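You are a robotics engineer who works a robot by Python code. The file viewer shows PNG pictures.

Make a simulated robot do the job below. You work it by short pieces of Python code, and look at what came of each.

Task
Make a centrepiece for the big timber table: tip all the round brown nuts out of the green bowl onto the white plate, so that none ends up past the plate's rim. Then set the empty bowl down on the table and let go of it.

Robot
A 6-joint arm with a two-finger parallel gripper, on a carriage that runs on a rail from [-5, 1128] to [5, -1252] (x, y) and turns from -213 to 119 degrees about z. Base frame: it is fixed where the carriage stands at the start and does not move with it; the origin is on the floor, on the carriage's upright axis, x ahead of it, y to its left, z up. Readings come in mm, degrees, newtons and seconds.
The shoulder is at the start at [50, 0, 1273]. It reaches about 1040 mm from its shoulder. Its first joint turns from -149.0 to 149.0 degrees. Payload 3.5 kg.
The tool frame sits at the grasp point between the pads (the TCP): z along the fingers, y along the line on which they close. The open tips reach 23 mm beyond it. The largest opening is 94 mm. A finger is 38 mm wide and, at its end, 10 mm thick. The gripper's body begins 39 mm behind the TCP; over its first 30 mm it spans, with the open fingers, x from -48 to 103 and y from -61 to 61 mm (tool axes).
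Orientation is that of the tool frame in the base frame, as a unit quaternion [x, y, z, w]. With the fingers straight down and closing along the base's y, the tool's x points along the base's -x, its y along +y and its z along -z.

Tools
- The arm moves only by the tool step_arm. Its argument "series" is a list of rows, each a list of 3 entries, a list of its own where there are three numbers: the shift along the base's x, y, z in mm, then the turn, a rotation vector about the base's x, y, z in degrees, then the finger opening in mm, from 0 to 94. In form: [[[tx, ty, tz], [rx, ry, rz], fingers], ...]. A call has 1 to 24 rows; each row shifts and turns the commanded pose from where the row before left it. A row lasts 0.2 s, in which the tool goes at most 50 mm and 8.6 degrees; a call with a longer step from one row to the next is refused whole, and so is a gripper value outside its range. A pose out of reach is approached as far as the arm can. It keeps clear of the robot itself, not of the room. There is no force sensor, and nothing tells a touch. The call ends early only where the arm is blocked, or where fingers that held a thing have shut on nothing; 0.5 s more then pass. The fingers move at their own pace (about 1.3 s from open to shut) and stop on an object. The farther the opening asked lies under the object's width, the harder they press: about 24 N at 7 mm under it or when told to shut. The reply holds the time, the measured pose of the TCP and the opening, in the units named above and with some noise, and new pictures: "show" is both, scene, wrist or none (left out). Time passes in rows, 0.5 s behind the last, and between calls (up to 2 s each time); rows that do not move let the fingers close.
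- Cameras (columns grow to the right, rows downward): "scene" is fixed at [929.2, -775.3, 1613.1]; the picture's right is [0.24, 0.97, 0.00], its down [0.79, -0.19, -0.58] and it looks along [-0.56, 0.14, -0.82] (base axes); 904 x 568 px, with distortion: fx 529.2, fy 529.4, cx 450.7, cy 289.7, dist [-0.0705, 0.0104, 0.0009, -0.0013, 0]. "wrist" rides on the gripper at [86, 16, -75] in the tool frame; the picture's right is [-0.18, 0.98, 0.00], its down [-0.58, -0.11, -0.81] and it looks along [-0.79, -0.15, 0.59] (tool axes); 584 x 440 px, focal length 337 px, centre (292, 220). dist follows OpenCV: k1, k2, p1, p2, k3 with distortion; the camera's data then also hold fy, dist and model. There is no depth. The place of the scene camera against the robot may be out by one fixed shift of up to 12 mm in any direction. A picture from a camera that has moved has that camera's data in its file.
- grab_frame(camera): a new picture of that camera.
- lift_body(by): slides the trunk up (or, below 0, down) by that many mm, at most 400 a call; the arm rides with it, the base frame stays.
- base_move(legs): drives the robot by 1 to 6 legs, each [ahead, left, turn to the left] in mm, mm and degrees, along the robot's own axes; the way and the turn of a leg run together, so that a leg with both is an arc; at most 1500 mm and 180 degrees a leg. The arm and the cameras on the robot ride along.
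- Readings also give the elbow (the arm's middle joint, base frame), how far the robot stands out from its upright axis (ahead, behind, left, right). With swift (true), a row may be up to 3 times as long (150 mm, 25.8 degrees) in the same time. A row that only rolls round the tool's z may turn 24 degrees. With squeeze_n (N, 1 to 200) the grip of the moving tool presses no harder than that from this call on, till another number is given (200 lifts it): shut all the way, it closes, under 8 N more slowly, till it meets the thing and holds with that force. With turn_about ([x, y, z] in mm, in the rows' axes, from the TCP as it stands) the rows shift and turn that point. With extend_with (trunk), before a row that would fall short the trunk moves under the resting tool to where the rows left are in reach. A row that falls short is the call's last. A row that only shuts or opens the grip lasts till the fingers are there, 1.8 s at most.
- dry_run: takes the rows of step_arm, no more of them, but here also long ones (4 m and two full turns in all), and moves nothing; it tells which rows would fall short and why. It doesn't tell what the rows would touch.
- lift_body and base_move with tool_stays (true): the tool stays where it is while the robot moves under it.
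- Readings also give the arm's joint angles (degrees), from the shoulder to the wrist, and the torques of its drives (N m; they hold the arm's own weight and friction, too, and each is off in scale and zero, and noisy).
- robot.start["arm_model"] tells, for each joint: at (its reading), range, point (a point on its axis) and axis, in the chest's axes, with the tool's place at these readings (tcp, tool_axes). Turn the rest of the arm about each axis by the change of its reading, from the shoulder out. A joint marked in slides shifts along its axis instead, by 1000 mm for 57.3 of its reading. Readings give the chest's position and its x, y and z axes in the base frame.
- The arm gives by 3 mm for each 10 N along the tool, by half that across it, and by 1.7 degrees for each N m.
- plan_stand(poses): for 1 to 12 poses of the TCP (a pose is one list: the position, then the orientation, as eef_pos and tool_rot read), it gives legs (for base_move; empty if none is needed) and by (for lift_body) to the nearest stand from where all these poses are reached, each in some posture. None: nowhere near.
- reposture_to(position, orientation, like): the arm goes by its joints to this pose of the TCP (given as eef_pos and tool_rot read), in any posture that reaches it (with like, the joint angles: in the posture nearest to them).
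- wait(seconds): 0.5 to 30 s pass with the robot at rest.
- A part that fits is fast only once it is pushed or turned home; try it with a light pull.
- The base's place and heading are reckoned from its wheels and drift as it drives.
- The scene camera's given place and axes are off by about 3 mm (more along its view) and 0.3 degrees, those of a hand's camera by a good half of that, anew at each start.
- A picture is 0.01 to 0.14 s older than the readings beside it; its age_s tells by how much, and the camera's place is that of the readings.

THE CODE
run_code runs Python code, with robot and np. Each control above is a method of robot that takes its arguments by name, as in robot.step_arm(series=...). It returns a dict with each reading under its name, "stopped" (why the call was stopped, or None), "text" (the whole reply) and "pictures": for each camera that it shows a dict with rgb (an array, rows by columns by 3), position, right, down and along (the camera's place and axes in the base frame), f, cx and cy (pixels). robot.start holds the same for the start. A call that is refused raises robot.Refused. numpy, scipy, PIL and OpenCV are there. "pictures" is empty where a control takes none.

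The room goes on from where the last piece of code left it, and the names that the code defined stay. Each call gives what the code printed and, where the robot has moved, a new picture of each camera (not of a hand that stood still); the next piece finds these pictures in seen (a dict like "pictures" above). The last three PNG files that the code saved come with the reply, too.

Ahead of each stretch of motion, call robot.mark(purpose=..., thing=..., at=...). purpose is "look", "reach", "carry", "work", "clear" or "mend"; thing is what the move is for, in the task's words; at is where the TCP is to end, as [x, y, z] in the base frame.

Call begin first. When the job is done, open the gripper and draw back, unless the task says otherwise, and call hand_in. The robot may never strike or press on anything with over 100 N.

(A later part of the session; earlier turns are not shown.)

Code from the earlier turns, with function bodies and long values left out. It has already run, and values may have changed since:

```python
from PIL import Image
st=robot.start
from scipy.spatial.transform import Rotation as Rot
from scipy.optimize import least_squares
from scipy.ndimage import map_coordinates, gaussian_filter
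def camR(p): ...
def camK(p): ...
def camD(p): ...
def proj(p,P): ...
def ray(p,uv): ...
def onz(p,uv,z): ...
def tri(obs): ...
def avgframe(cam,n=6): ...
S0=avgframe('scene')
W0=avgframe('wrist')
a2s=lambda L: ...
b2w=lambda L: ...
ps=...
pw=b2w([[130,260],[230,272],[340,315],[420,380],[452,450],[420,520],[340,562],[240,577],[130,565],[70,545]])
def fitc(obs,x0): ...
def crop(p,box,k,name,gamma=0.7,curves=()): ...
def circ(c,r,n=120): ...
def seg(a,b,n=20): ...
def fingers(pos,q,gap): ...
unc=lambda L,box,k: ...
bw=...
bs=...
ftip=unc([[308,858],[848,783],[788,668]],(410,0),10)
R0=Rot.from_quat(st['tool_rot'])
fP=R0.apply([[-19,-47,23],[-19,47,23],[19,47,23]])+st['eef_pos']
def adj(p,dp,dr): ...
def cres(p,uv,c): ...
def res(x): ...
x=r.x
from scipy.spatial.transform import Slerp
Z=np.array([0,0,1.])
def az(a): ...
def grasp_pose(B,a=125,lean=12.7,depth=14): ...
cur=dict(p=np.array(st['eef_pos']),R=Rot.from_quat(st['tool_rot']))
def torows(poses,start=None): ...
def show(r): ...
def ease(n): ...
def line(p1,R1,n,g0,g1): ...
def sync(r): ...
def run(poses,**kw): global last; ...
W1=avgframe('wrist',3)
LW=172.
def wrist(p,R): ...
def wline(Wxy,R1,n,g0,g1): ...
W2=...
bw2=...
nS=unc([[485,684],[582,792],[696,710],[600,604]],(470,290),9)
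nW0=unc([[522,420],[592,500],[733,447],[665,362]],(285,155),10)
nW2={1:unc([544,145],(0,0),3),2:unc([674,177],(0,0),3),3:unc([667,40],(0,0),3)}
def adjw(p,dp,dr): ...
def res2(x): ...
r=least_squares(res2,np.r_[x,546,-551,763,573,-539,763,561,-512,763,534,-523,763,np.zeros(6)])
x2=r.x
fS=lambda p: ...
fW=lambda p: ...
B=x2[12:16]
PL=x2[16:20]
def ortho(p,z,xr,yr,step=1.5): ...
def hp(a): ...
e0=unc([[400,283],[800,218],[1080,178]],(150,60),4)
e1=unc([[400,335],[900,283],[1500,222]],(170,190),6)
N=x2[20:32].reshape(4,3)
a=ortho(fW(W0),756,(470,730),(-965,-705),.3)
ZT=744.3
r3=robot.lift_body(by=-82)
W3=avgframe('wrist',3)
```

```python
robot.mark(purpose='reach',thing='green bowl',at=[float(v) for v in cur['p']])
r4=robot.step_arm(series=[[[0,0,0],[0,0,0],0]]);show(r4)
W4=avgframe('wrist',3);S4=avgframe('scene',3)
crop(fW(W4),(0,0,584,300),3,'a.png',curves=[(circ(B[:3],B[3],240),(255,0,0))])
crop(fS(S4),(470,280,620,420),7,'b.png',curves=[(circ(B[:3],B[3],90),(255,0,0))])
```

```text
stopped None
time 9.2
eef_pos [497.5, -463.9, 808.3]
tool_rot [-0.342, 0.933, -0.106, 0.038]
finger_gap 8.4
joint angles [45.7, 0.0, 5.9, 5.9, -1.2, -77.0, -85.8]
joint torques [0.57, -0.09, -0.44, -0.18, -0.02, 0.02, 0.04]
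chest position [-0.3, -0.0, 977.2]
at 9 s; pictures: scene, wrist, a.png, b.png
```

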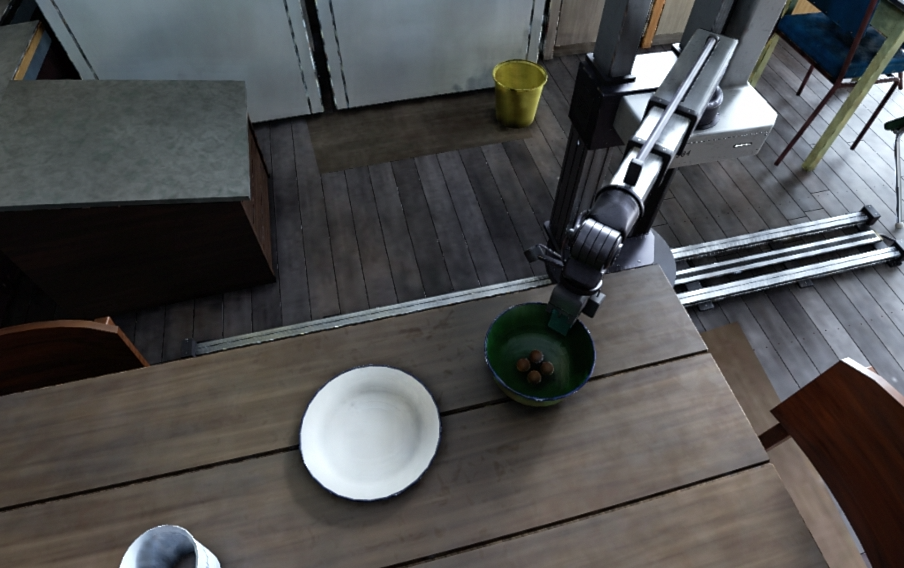

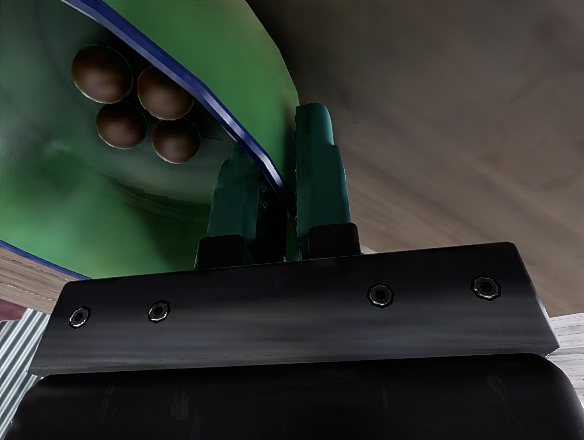

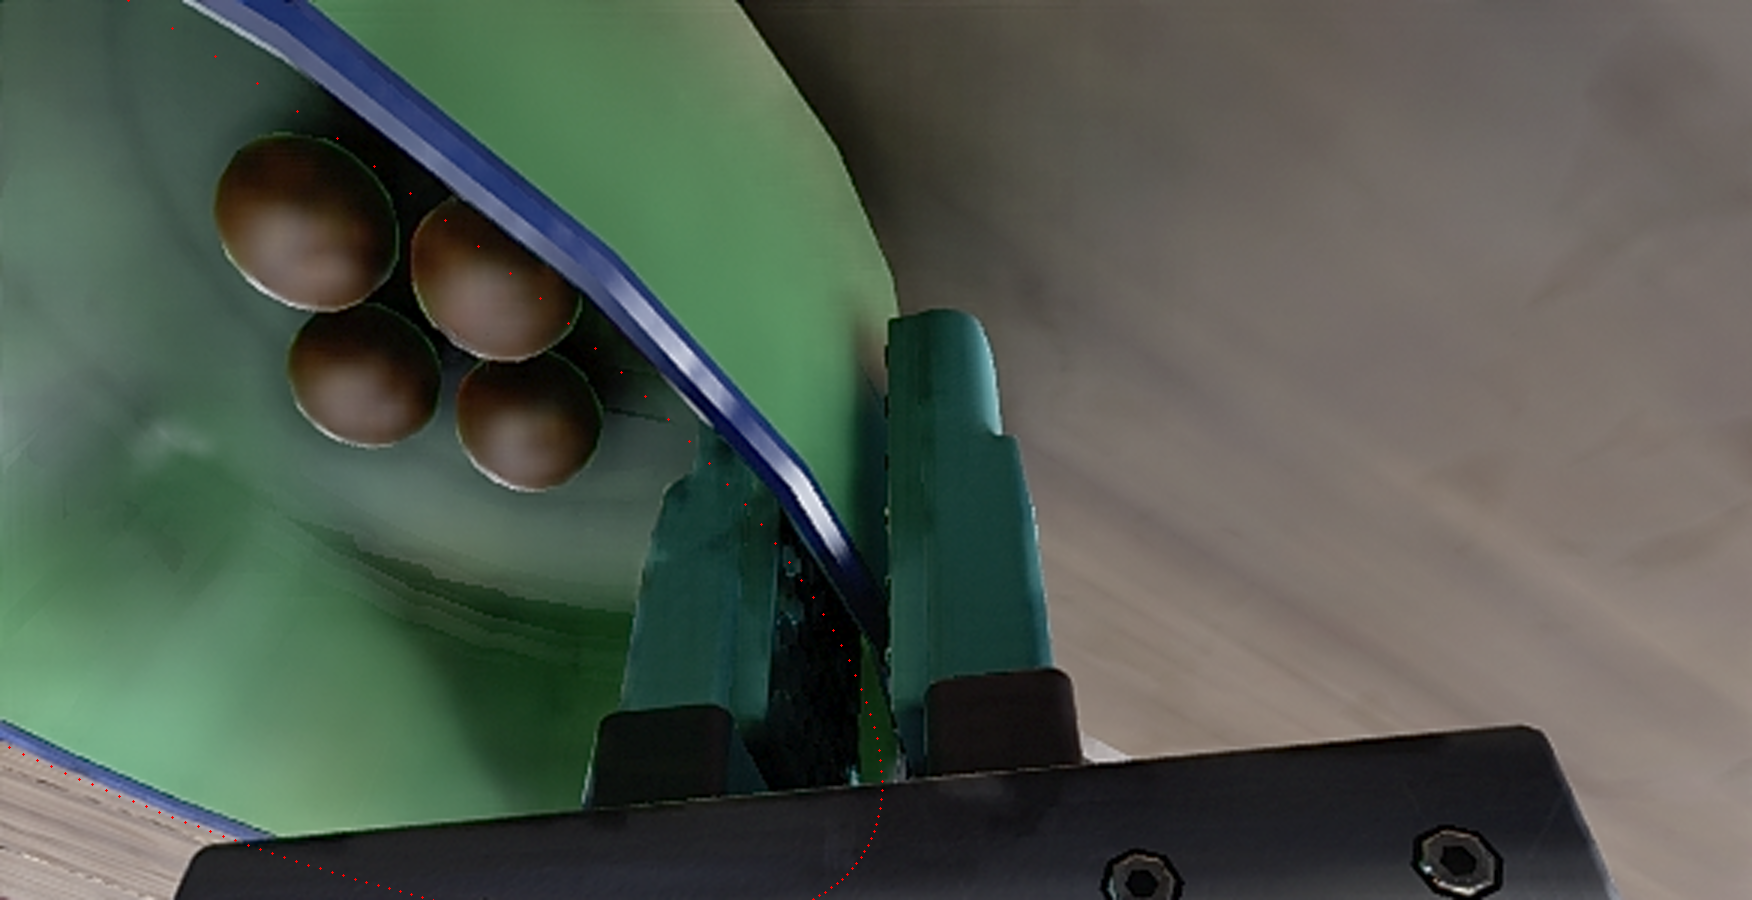

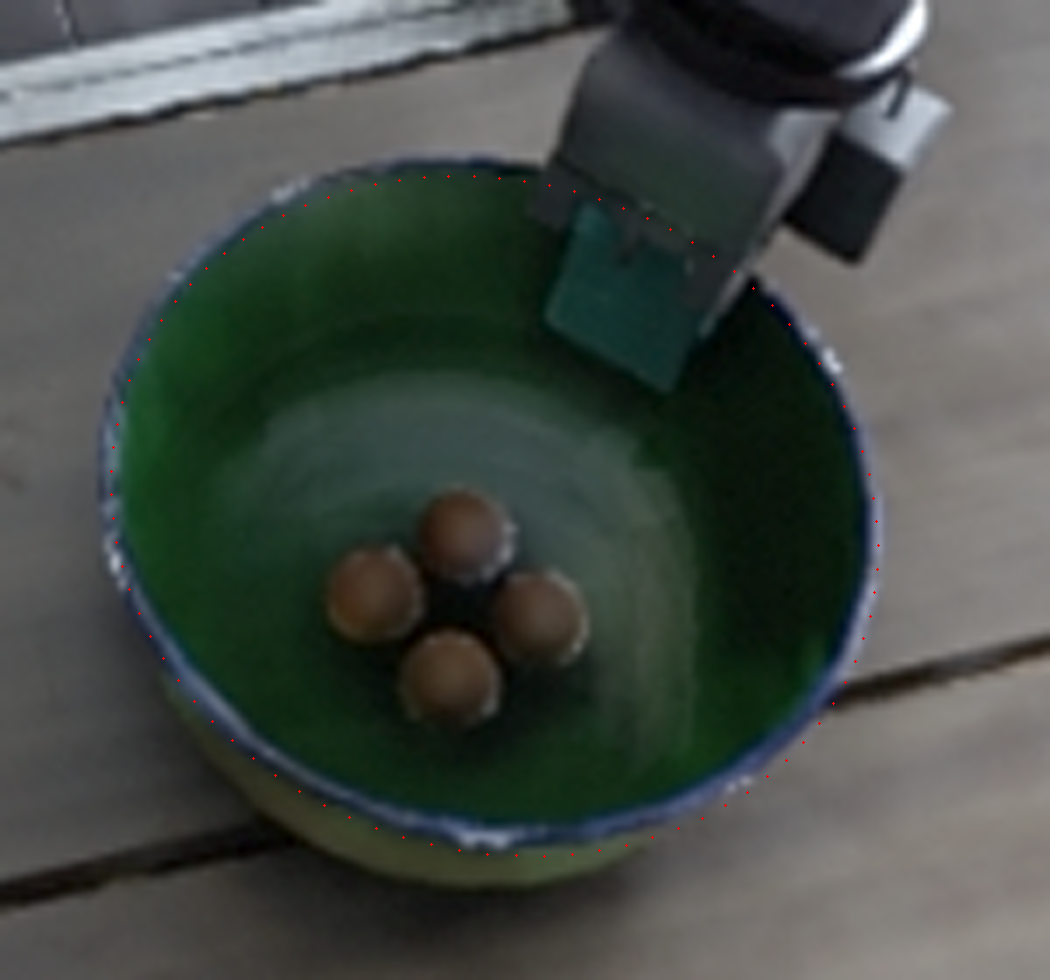

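```python
robot.mark(purpose='carry',thing='green bowl',at=[497.5,-463.9,858.])
r5=robot.lift_body(by=50);show(r5);sync(r5)
W5=avgframe('wrist',3);S5=avgframe('scene',4)
crop(fW(W5),(0,0,584,300),3,'a.png',curves=[(circ(B[:3]+50*Z,B[3],240),(255,0,0))])
crop(fS(S5),(470,270,620,410),7,'b.png',curves=[(circ(B[:3]+50*Z,B[3],90),(255,0,0))])
```

```text
stopped None
time 10.2
eef_pos [496.4, -463.5, 858.3]
tool_rot [-0.34, 0.934, -0.105, 0.036]
finger_gap 8.4
joint angles [45.8, 0.0, 5.9, 5.9, -1.1, -77.4, -85.7]
joint torques [-0.41, -0.1, -0.16, -0.06, -0.14, 0.66, 0.01]
chest position [-0.0, -0.1, 1027.5]
at 10 s; pictures: scene, wrist, a.png, b.png
```

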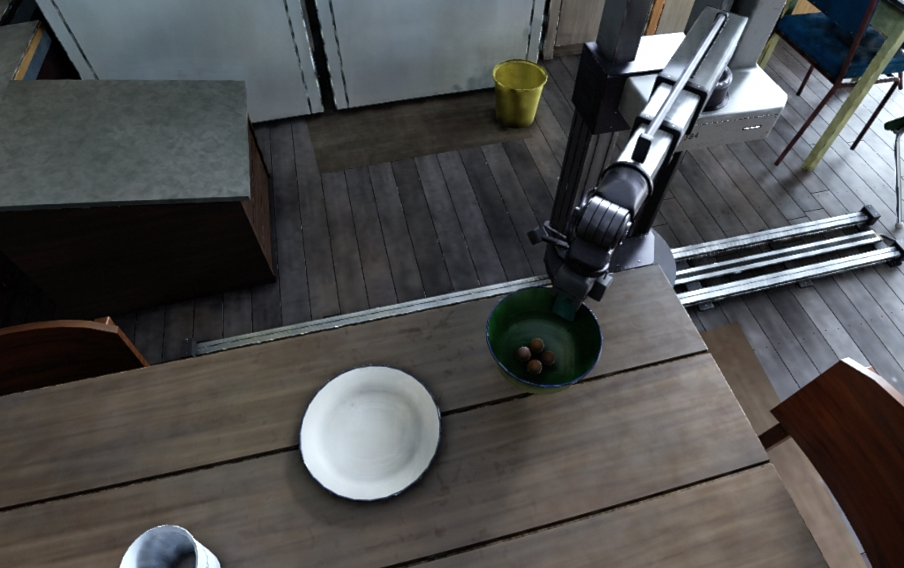

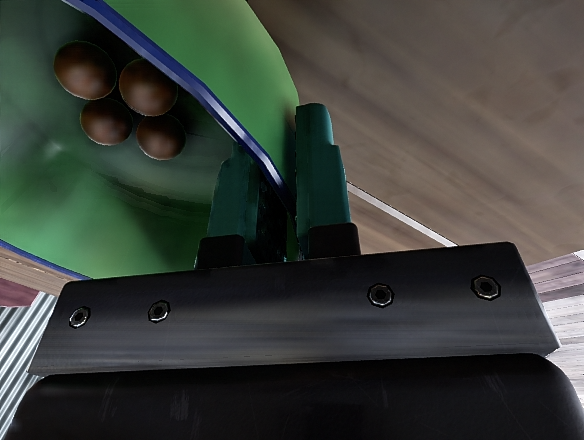

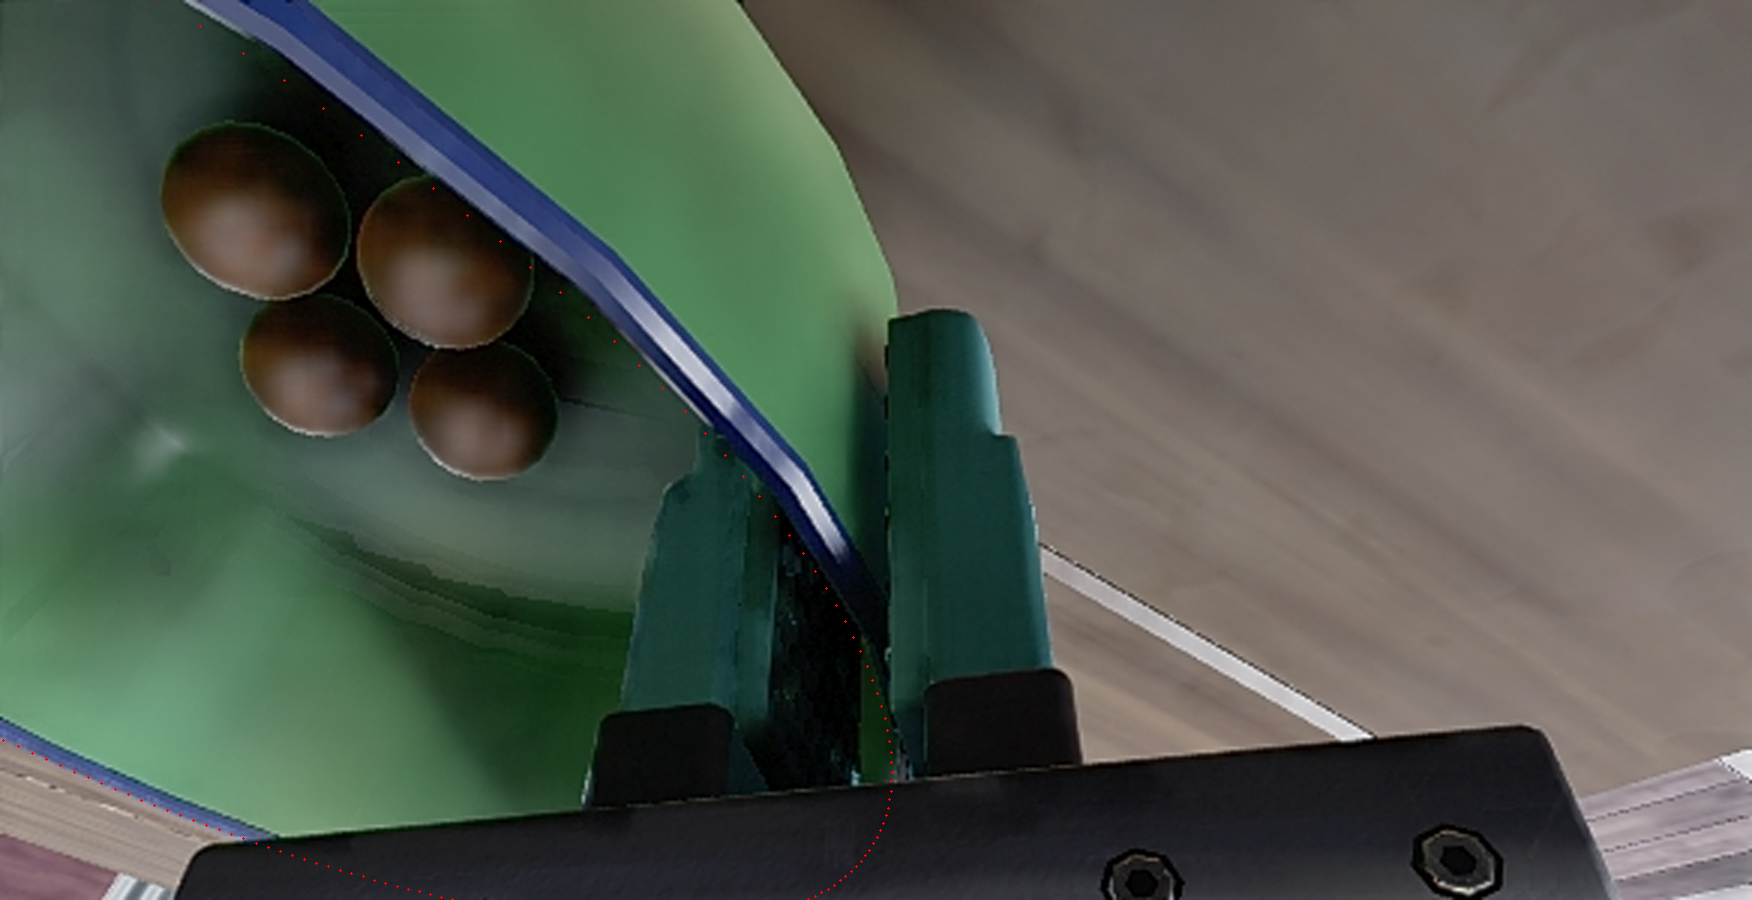

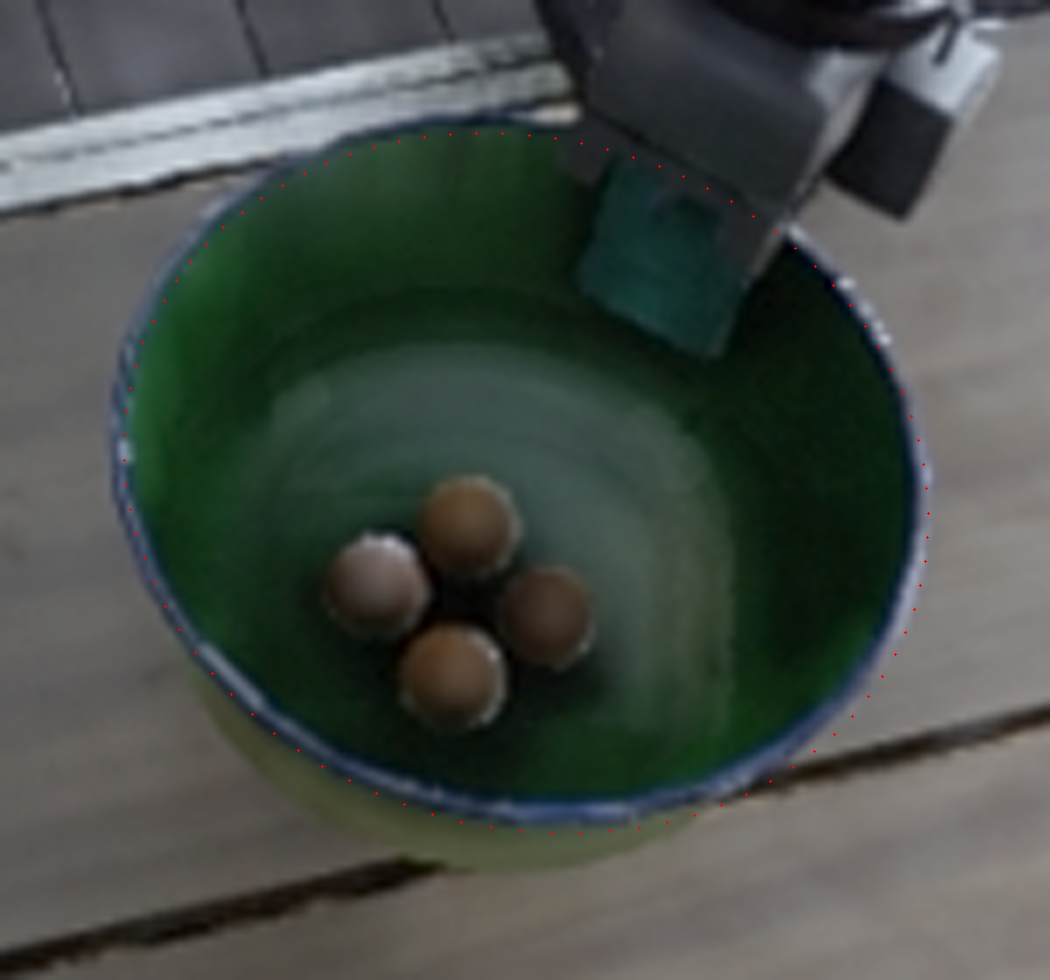

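```python
def basis(a):
    u=np.cross(a,[0.3,0.9,0.1]);u/=np.linalg.norm(u);return u,np.cross(a,u)
def circ3(c,a,r,n=720):
    u,v=basis(a);t=np.linspace(0,2*np.pi,n,endpoint=False);return c+r*(np.outer(np.cos(t),u)+np.outer(np.sin(t),v))
def cres3(p,uv,c,a,r):
    P=circ3(c,a,r);q=proj(p,P);q[(P-p['position'])@p['along']<5]=1e5
    i=np.argmin(np.linalg.norm(uv[:,None]-q[None],axis=2),1);t=q[(i+1)%len(q)]-q[i-1];t/=np.linalg.norm(t,axis=1)[:,None]
    e=uv-q[i];return e[:,0]*t[:,1]-e[:,1]*t[:,0]
s5=unc([[120,450],[135,340],[212,212],[300,158],[400,128],[500,120],[560,124],[845,285],[880,330],[918,430],[920,540],[900,620],[850,695],[780,757],[690,800],[590,815],[480,807],[380,778],[290,728],[212,660],[150,570]],(470,270),7)
w5=unc([[230,5],[400,128],[600,275],[700,378],[800,485],[5,727],[120,777],[245,830]],(0,0),3)
def res5(y):
    a=np.r_[y[3:5],1];a/=np.linalg.norm(a)
    return np.r_[cres3(fS(S5),s5,y[:3],a,B[3])/.4,cres3(fW(W5),w5,y[:3],a,B[3])/np.array([3,3,3,3,3,1.5,1.5,1.5]),y[3:5]/.02]
r=least_squares(res5,np.r_[B[:3]+50*Z,0,0],diff_step=1e-5,x_scale=[1,1,1,.01,.01]);y=r.x;print(y.round(4),r.cost)
R5=Rot.from_quat(r5['tool_rot']);p5=np.array(r5['eef_pos'])
a5=np.r_[y[3:5],1];a5/=np.linalg.norm(a5)
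c_t=R5.inv().apply(y[:3]-p5);a_t=R5.inv().apply(a5);print(c_t,a_t)
g_t=-c_t-(-c_t@a_t)*a_t;g_t/=np.linalg.norm(g_t)
Rb_t=Rot.from_matrix(np.c_[g_t,np.cross(a_t,g_t),a_t])
prof=[(-1,93),(1,93.7),(10,91.5),(20,89.2),(30,87),(40,84.7),(50,82.5),(58,80.3),(62,78),(66,73),(72,67),(79,58)]
bowl_t=np.vstack([circ3(c_t-dz*a_t,a_t,rr,120) for dz,rr in prof])
def toolR(th,psi,daz):
    d=az(daz);return Rot.from_rotvec(np.radians(th)*np.cross(Z,d))*Rot.from_rotvec(np.radians(daz+180-psi)*Z)*Rb_t.inv()
def lip_off(R):
    a=R.apply(a_t);dn=-Z+a*a[2];dn/=np.linalg.norm(dn);return R.apply(c_t+LW*Z)+B[3]*dn
def depth(R): return -R.apply(bowl_t+LW*Z)[:,2].min()
def surf(P):
    rr=np.linalg.norm(P[:,:2]-PL[:2],axis=1);return np.interp(rr,[0,60,85,118,119],[751,751,760,766,ZT])
def clear(p,R): P=p+R.apply(bowl_t);return (P[:,2]-surf(P)).min()
am=st['arm_model']
def fk(q,chest):
    T=np.array(am['tcp'],float);M=Rot.from_matrix(np.array(am['tool_axes']).T)
    for j in range(6,-1,-1):
        dq=q[j]-am['at'][j];ax=np.array(am['axis'][j],float);pt=np.array(am['point'][j],float)
        if am['slides'][j]:T=T+ax*dq*1000/57.3
        else:
            Q=Rot.from_rotvec(np.radians(dq)*ax);T=pt+Q.apply(T-pt);M=Q*M
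    return T+chest,M
def ik(p,R,q0):
    def f(v):
        T,M=fk([v[0],0,v[1],v[1],v[2],v[3],v[4]],np.array([0,0,v[5]]));return np.r_[T-p,200*(M*R.inv()).as_rotvec()]
    return least_squares(f,q0).x
from scipy.optimize import brentq
DAZ=55;D=166;ZLOW=757
def pour(th,H,D=D,daz=DAZ):
    psi=brentq(lambda s:depth(toolR(th,s,daz))-D,2,150);R=toolR(th,psi,daz)
    s=np.interp(th,[55,72,100],[15,-10,-10])
    Wp=np.r_[(PL[:2]+s*az(daz)[:2]-lip_off(R)[:2]),H]
    return Wp+LW*R.apply(Z),R,psi
q=np.array([50,12,50,-70,-80,1027.])
for th in range(55,101,5):
    p,R,psi=pour(th,ZLOW+D);q=ik(p,R,q)
    print(th,round(psi,1),p.round(0),'lip',(wrist(p,R)+lip_off(R)).round(1),'clr',round(clear(p,R),1),q.round(1))
```

```text
[ 550.3588 -530.7389  873.1975    0.0086   -0.0038] 10.308235472938598
[  1.91585048 -87.35416267   4.48777719] [-0.00005231 -0.22877548 -0.97347921]
55 101.9 [ 506. -819.  833.] lip [ 607.3 -821.4  780.8] clr 6.0 [ 53.4  12.8 -53.5 -61.8 -90.1 923. ]
60 94.9 [ 501. -824.  841.] lip [ 603.1 -827.4  775.6] clr 6.0 [ 53.6  12.8 -57.1 -60.8 -96.6 923. ]
65 88.1 [ 497. -829.  850.] lip [ 598.9 -833.4  770.6] clr 5.7 [  53.7   12.8  -60.8  -60.2 -102.5  923. ]
70 81.2 [ 496. -832.  859.] lip [ 594.7 -839.5  765.5] clr 3.1 [  53.6   12.8  -64.7  -59.9 -108.4  923. ]
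75 74.1 [ 499. -831.  868.] lip [ 593.  -841.9  760.4] clr 2.3 [  53.1   12.9  -68.6  -60.3 -114.3  923. ]
80 67.9 [ 506. -826.  879.] lip [ 593.  -841.9  758.5] clr 6.0 [  52.3   12.9  -72.9  -61.2 -119.   923. ]
85 62.0 [ 515. -820.  889.] lip [ 593.  -841.9  758.4] clr 6.0 [  51.4   12.9  -77.2  -62.5 -123.5  923. ]
90 55.2 [ 526. -814.  900.] lip [ 593.  -841.9  758.3] clr 6.0 [  50.3   13.1  -81.4  -64.2 -129.1  923. ]
95 46.9 [ 540. -808.  910.] lip [ 593.  -841.9  758.2] clr 6.0 [  49.2   13.3  -85.3  -66.5 -136.3  923. ]
100 36.1 [ 559. -802.  920.] lip [ 593.  -841.9  758.2] clr 6.0 [  47.8   13.7  -89.   -69.6 -146.1  923. ]
at 10 s; pictures: none, as the robot has not moved
```

```python
def pour(th,H,D=D,daz=DAZ):
    psi=brentq(lambda s:depth(toolR(th,s,daz))-D,2,150);R=toolR(th,psi,daz)
    s=np.interp(th,[55,75,100],[15,-3,-3])
    Wp=np.r_[(PL[:2]+s*az(daz)[:2]-lip_off(R)[:2]),H]
    return Wp+LW*R.apply(Z),R,psi
Wc=wrist(cur['p'],cur['R']);p55,R55,_=pour(55,Wc[2]);W55=wrist(p55,R55)
sl=Slerp([0,1],Rot.concatenate([cur['R'],R55]));sm=lambda t:(lambda u:u*u*(3-2*u))(np.clip(t,0,1))
poses=[]
for t in np.arange(1,23)/22:
    R=sl(sm((t-.1)/.9));Wp=Wc+(W55-Wc)*sm(t/.9);poses.append((Wp+LW*R.apply(Z),R,0))
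cl=[round(clear(p,R)) for p,R,_ in poses];print(cl)
assert min(cl)>15
robot.mark(purpose='carry',thing='green bowl',at=[float(v) for v in p55])
r6=run(poses)
def rimcurve(r):
    R=Rot.from_quat(r['tool_rot']);return circ3(np.array(r['eef_pos'])+R.apply(c_t),R.apply(a_t),B[3],120)
if r6:
    W6=avgframe('wrist',2);S6=avgframe('scene',3)
    crop(fW(W6),(0,0,584,300),3,'a.png',curves=[(rimcurve(r6),(255,0,0)),(circ(PL[:3],PL[3]),(255,255,0))])
    crop(fS(S6),(270,290,480,520),5,'b.png',curves=[(rimcurve(r6),(255,0,0))])
```

```text
[49, 49, 49, 49, 49, 48, 48, 49, 43, 39, 37, 42, 53, 64, 76, 83, 89, 96, 101, 105, 108, 109]
stopped None
time 15.1
eef_pos [507.1, -819.9, 934.2]
tool_rot [-0.379, 0.787, -0.341, -0.347]
finger_gap 8.4
joint angles [53.4, 0.0, 12.9, 12.9, -53.4, -61.9, -90.4]
joint torques [-0.15, -0.09, -0.27, -0.1, -1.11, 0.61, 0.12]
chest position [-0.6, 0.4, 1025.8]
err [ 0.6 -1.3 -1.8] [0.26 0.19 0.07]
at 15 s; pictures: scene, wrist, a.png, b.png
```

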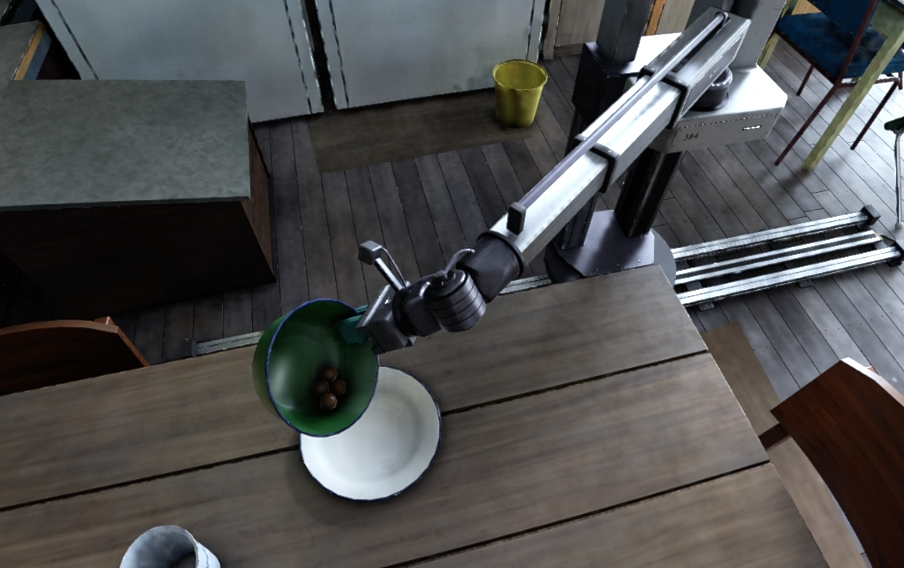

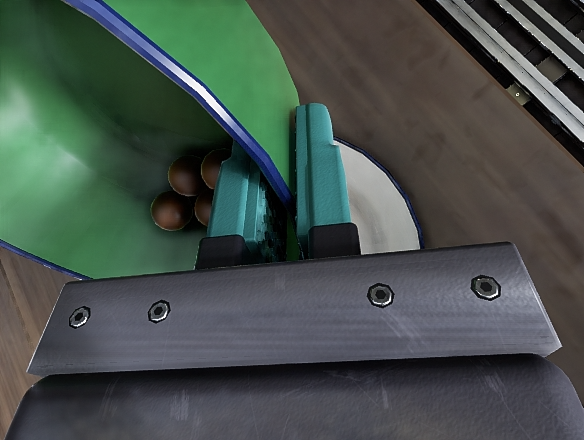

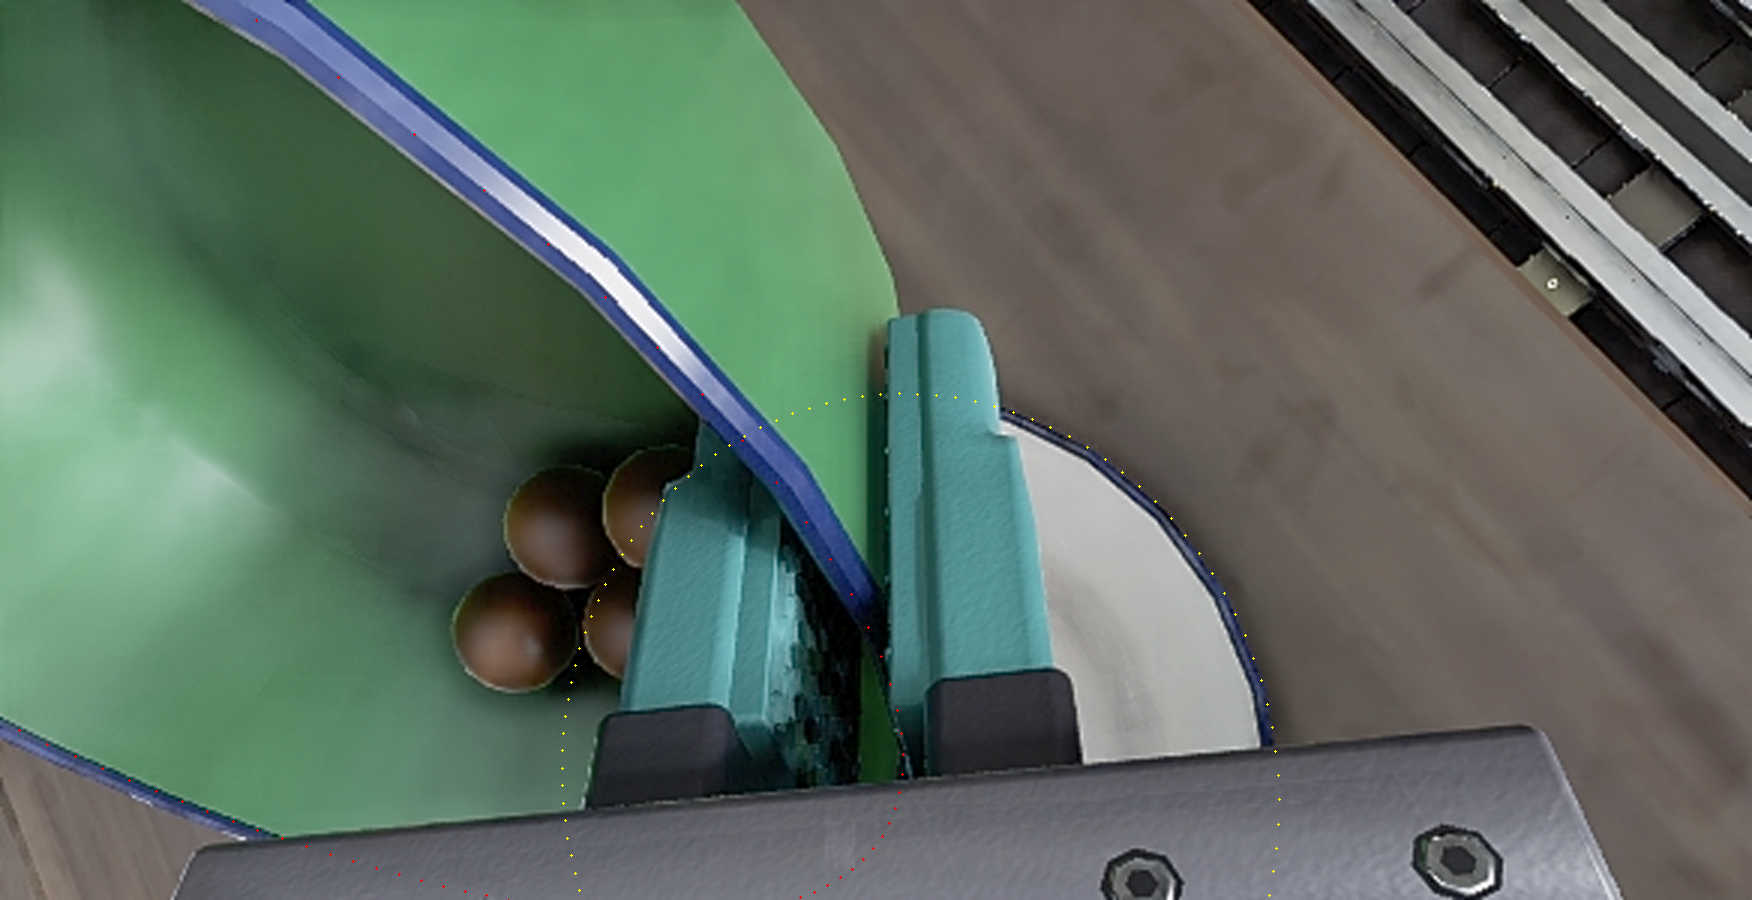

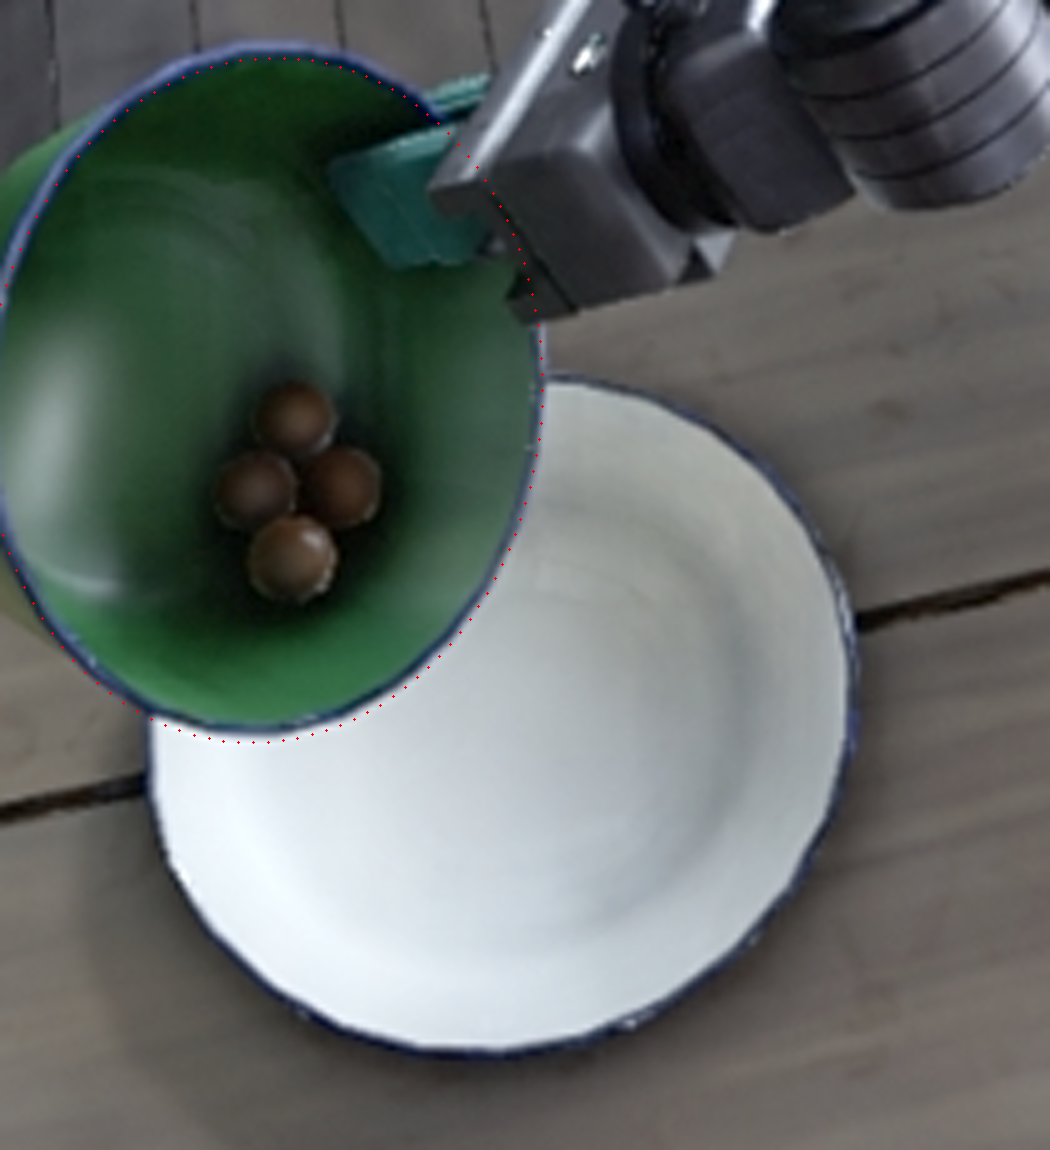

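```python
from scipy.optimize import minimize
pw6=unc([[1005,411],[1060,437],[1130,484],[1190,548],[1232,620],[1255,690],[1267,740]],(0,0),3)
def orthom(p,z,xr,yr,step,maskfn):
    X,Y=np.meshgrid(np.arange(*xr,step),np.arange(*yr,step),indexing='ij')
    q=proj(p,np.c_[X.ravel(),Y.ravel(),np.full(X.size,z)]);return maskfn(q).reshape(X.shape)&(np.hypot(X-PL[0],Y-PL[1])>135)
xr,yr=(388,560),(-1020,-620)
m=orthom(fW(W6),ZT,xr,yr,1.5,lambda q:(q[:,0]>345)&(q[:,0]<575)&(q[:,1]>8)&(q[:,1]<232))
A=hp(ortho(fS(S0),ZT,xr,yr))
def sc(v):
    Bq=hp(ortho(adj(fW(W6),v,np.zeros(3)),ZT,xr,yr));return -np.corrcoef(A[m],Bq[m])[0,1]
o=minimize(sc,np.zeros(3),method='Nelder-Mead',options=dict(initial_simplex=np.vstack([np.zeros(3),3*np.eye(3)]),xatol=.1));print(sc(np.zeros(3)),o.x,o.fun)
for v in(np.zeros(3),o.x):print(cres(adj(fW(W6),v,np.zeros(3)),pw6,PL).round(1))
Image.fromarray(np.clip(128+50*np.vstack([A*m/A[m].std(),(lambda b:b*m/b[m].std())(hp(ortho(adj(fW(W6),o.x,np.zeros(3)),ZT,xr,yr)))]),0,255).astype(np.uint8)).resize((1068,920)).save('a.png')
s6=unc([[430,108],[360,62],[270,47],[180,68],[100,122],[40,205],[8,280],[15,560],[85,658],[150,710],[230,729],[310,720],[400,678],[470,605],[515,520],[538,420]],(270,290),5)
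R6=Rot.from_quat(r6['tool_rot']);p6=np.array(r6['eef_pos'])
def res6(y):
    return np.r_[cres3(fS(S6),s6,p6+R6.apply(c_t)+y[:3]-10,R6.apply(a_t),B[3])/.4]
r=least_squares(res6,np.ones(3)*10,diff_step=1e-3);print(r.x-10,r.cost,np.sqrt(np.diag(np.linalg.inv(r.jac.T@r.jac))))
crop(fS(S6),(310,280,410,370),10,'b.png',curves=[(fingers(r6['eef_pos'],r6['tool_rot'],r6['finger_gap']),(255,0,0)),(fingers(r6['eef_pos'],r6['tool_rot'],r6['finger_gap']+20),(255,255,0))])
crop(fS(S5),(520,255,620,345),10,'c.png',curves=[(fingers(r5['eef_pos'],r5['tool_rot'],r5['finger_gap']),(255,0,0)),(fingers(r5['eef_pos'],r5['tool_rot'],r6['finger_gap']+20),(255,255,0))])
```

```text
-0.2149663374744871 [-0.82059144  4.26410025 15.87300793] -0.5267743906720387
[0.6 1.6 1.5 1.4 1.8 2.7 2.3]
[-0.1  1.2  1.2  0.9  0.7  0.9 -0.1]
[-3.68552518  0.15919203 -0.66420133] 6.959581684833886 [0.58902688 0.27078077 1.06226833]
at 15 s; pictures: a.png, b.png, c.png
```

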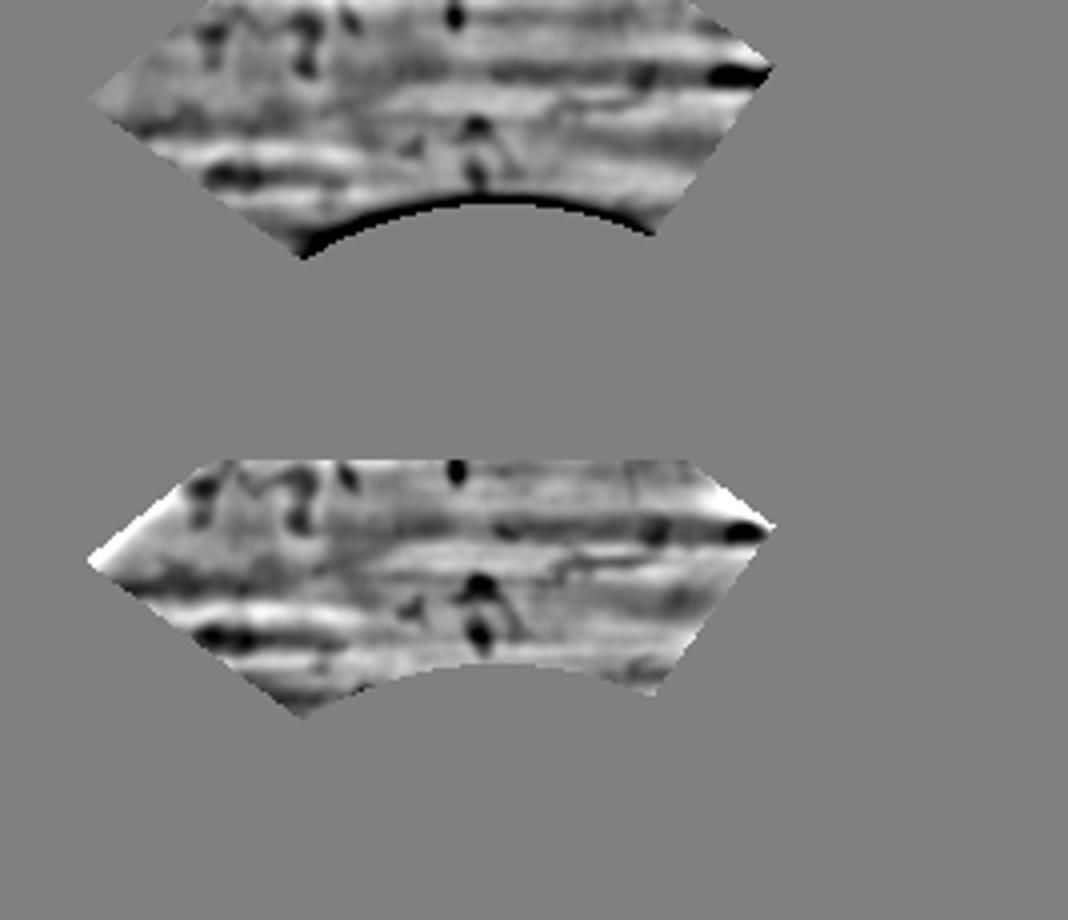

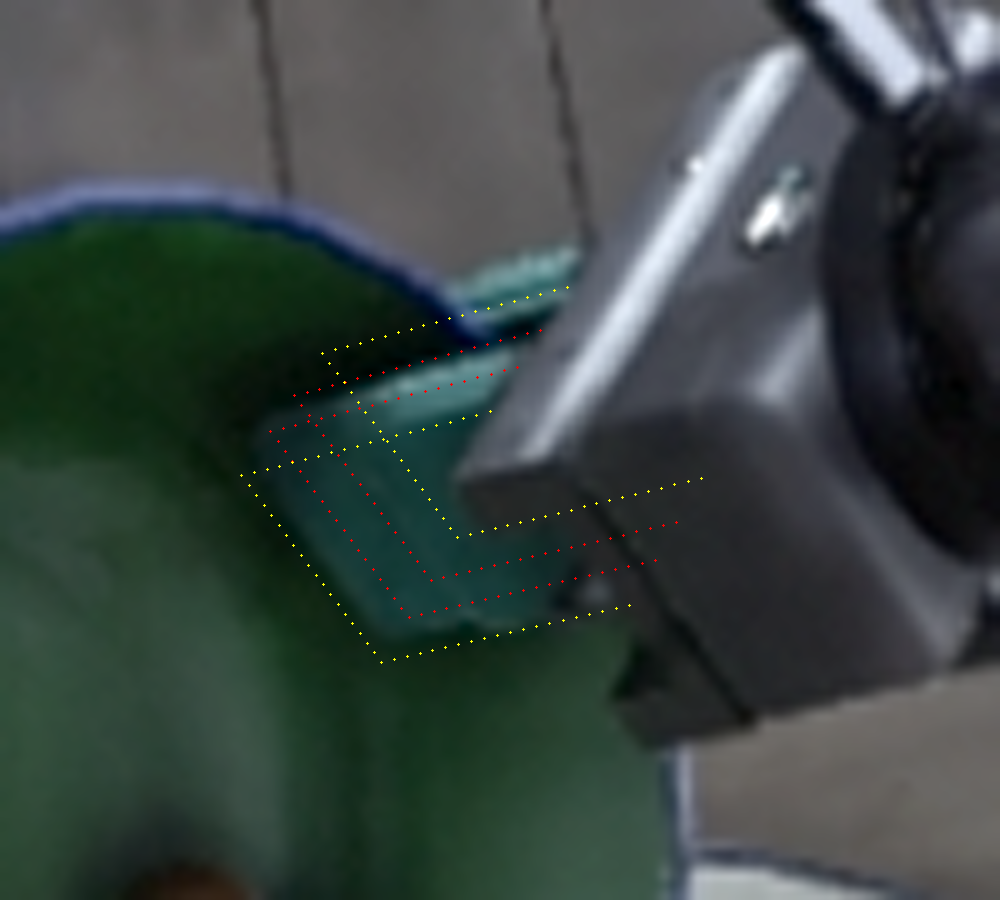

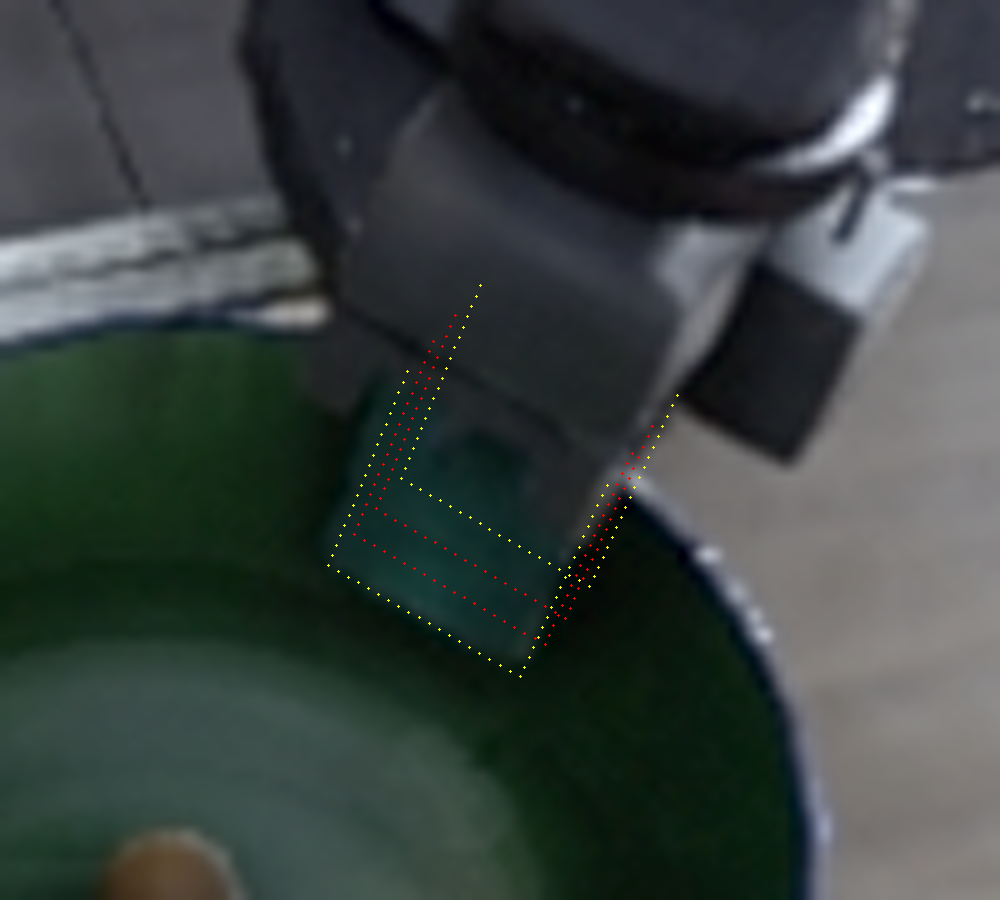

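```python
from scipy.ndimage import binary_erosion
m2=binary_erosion(m,iterations=3)
def hpm(a,m):
    a=np.log(a+3);f=lambda s:gaussian_filter(a*m,s,mode='constant')/np.maximum(gaussian_filter(m*1.,s,mode='constant'),1e-6);return f(1.2)-f(4)
m3=binary_erosion(m2,iterations=4)
A=hpm(ortho(fS(S0),ZT,xr,yr),m2)
def sc(v):
    Bq=hpm(ortho(adj(fW(W6),v,np.zeros(3)),ZT,xr,yr),m2);return -np.corrcoef(A[m3],Bq[m3])[0,1]
o=minimize(sc,np.zeros(3),method='Nelder-Mead',options=dict(initial_simplex=np.vstack([np.zeros(3),-3*np.eye(3)]),xatol=.05));print(sc(np.zeros(3)),o.x,o.fun)
print(cres(adj(fW(W6),o.x,np.zeros(3)),pw6,PL).round(1))
print('lowest',(p6+R6.apply(bowl_t))[:,2].min(),'tilt',np.degrees(np.arccos(R6.apply(a_t)[2])))
Wq=adj(fW(W6),o.x,np.zeros(3))
for a,b in [([256,490],[566,527]),([292,558],[514,633]),([295,418],[662,508])]:
    X,e=tri([(fS(S6),unc(a,(270,290),5)),(Wq,unc(b,(0,0),3))]);v=R6.inv().apply(X-o.x-p6)-c_t
    print(X.round(1),e,'axial',round(v@a_t,1),'radial',round(np.linalg.norm(v-(v@a_t)*a_t),1))
```

```text
-0.7059590516388767 [-2.6615978  -0.64407031 -1.31657152] -0.9728800088876622
[-2.3 -1.7 -2.1 -2.2 -1.7 -0.5 -0.7]
lowest 857.829371439529 tilt 54.892684921913556
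[ 566.2 -888.6  882.3] [array([0.2, 0.1]), array([-0.2, -0.6])] axial -61.1 radial 47.4
[ 590.  -880.5  881.4] [array([0.3, 0.1]), array([-0.3, -0.8])] axial -45.1 radial 62.8
[ 545.7 -875.   883.9] [array([-0.2, -0.1]), array([0.2, 0.5])] axial -60.7 radial 49.3
at 15 s; pictures: none, as the robot has not moved
```

```python
robot.mark(purpose='carry',thing='green bowl',at=[507.,-820.,833.5])
r7=robot.lift_body(by=-100.5);show(r7);sync(r7)
OFF=np.array([-3.2,-.2,-1.])
def look(r,n=2):
    Wn=avgframe('wrist',n);Sn=avgframe('scene',n);R=Rot.from_quat(r['tool_rot']);p=np.array(r['eef_pos'])+OFF
    print('lowest',round((p+R.apply(bowl_t))[:,2].min(),1),'tilt',round(np.degrees(np.arccos(R.apply(a_t)[2])),1),'lip',(wrist(p,R)+lip_off(R)).round(1))
    crop(fS(Sn),(250,290,480,520),5,'b.png',curves=[(rimcurve(r)+OFF,(255,0,0)),(circ(PL[:3],PL[3],60),(255,255,0))])
    return Wn,Sn
W7,S7=look(r7)
```

```text
stopped None
time 16.8
eef_pos [505.9, -819.3, 833.6]
tool_rot [-0.378, 0.788, -0.34, -0.346]
finger_gap 8.4
joint angles [53.4, 0.0, 12.8, 12.8, -53.3, -61.9, -90.5]
joint torques [0.36, -0.09, 0.08, -0.06, -1.09, 0.61, 0.11]
chest position [-0.3, -0.2, 924.1]
lowest 756.3 tilt 54.7 lip [ 603.9 -822.4  780.4]
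at 17 s; pictures: scene, wrist, b.png
```

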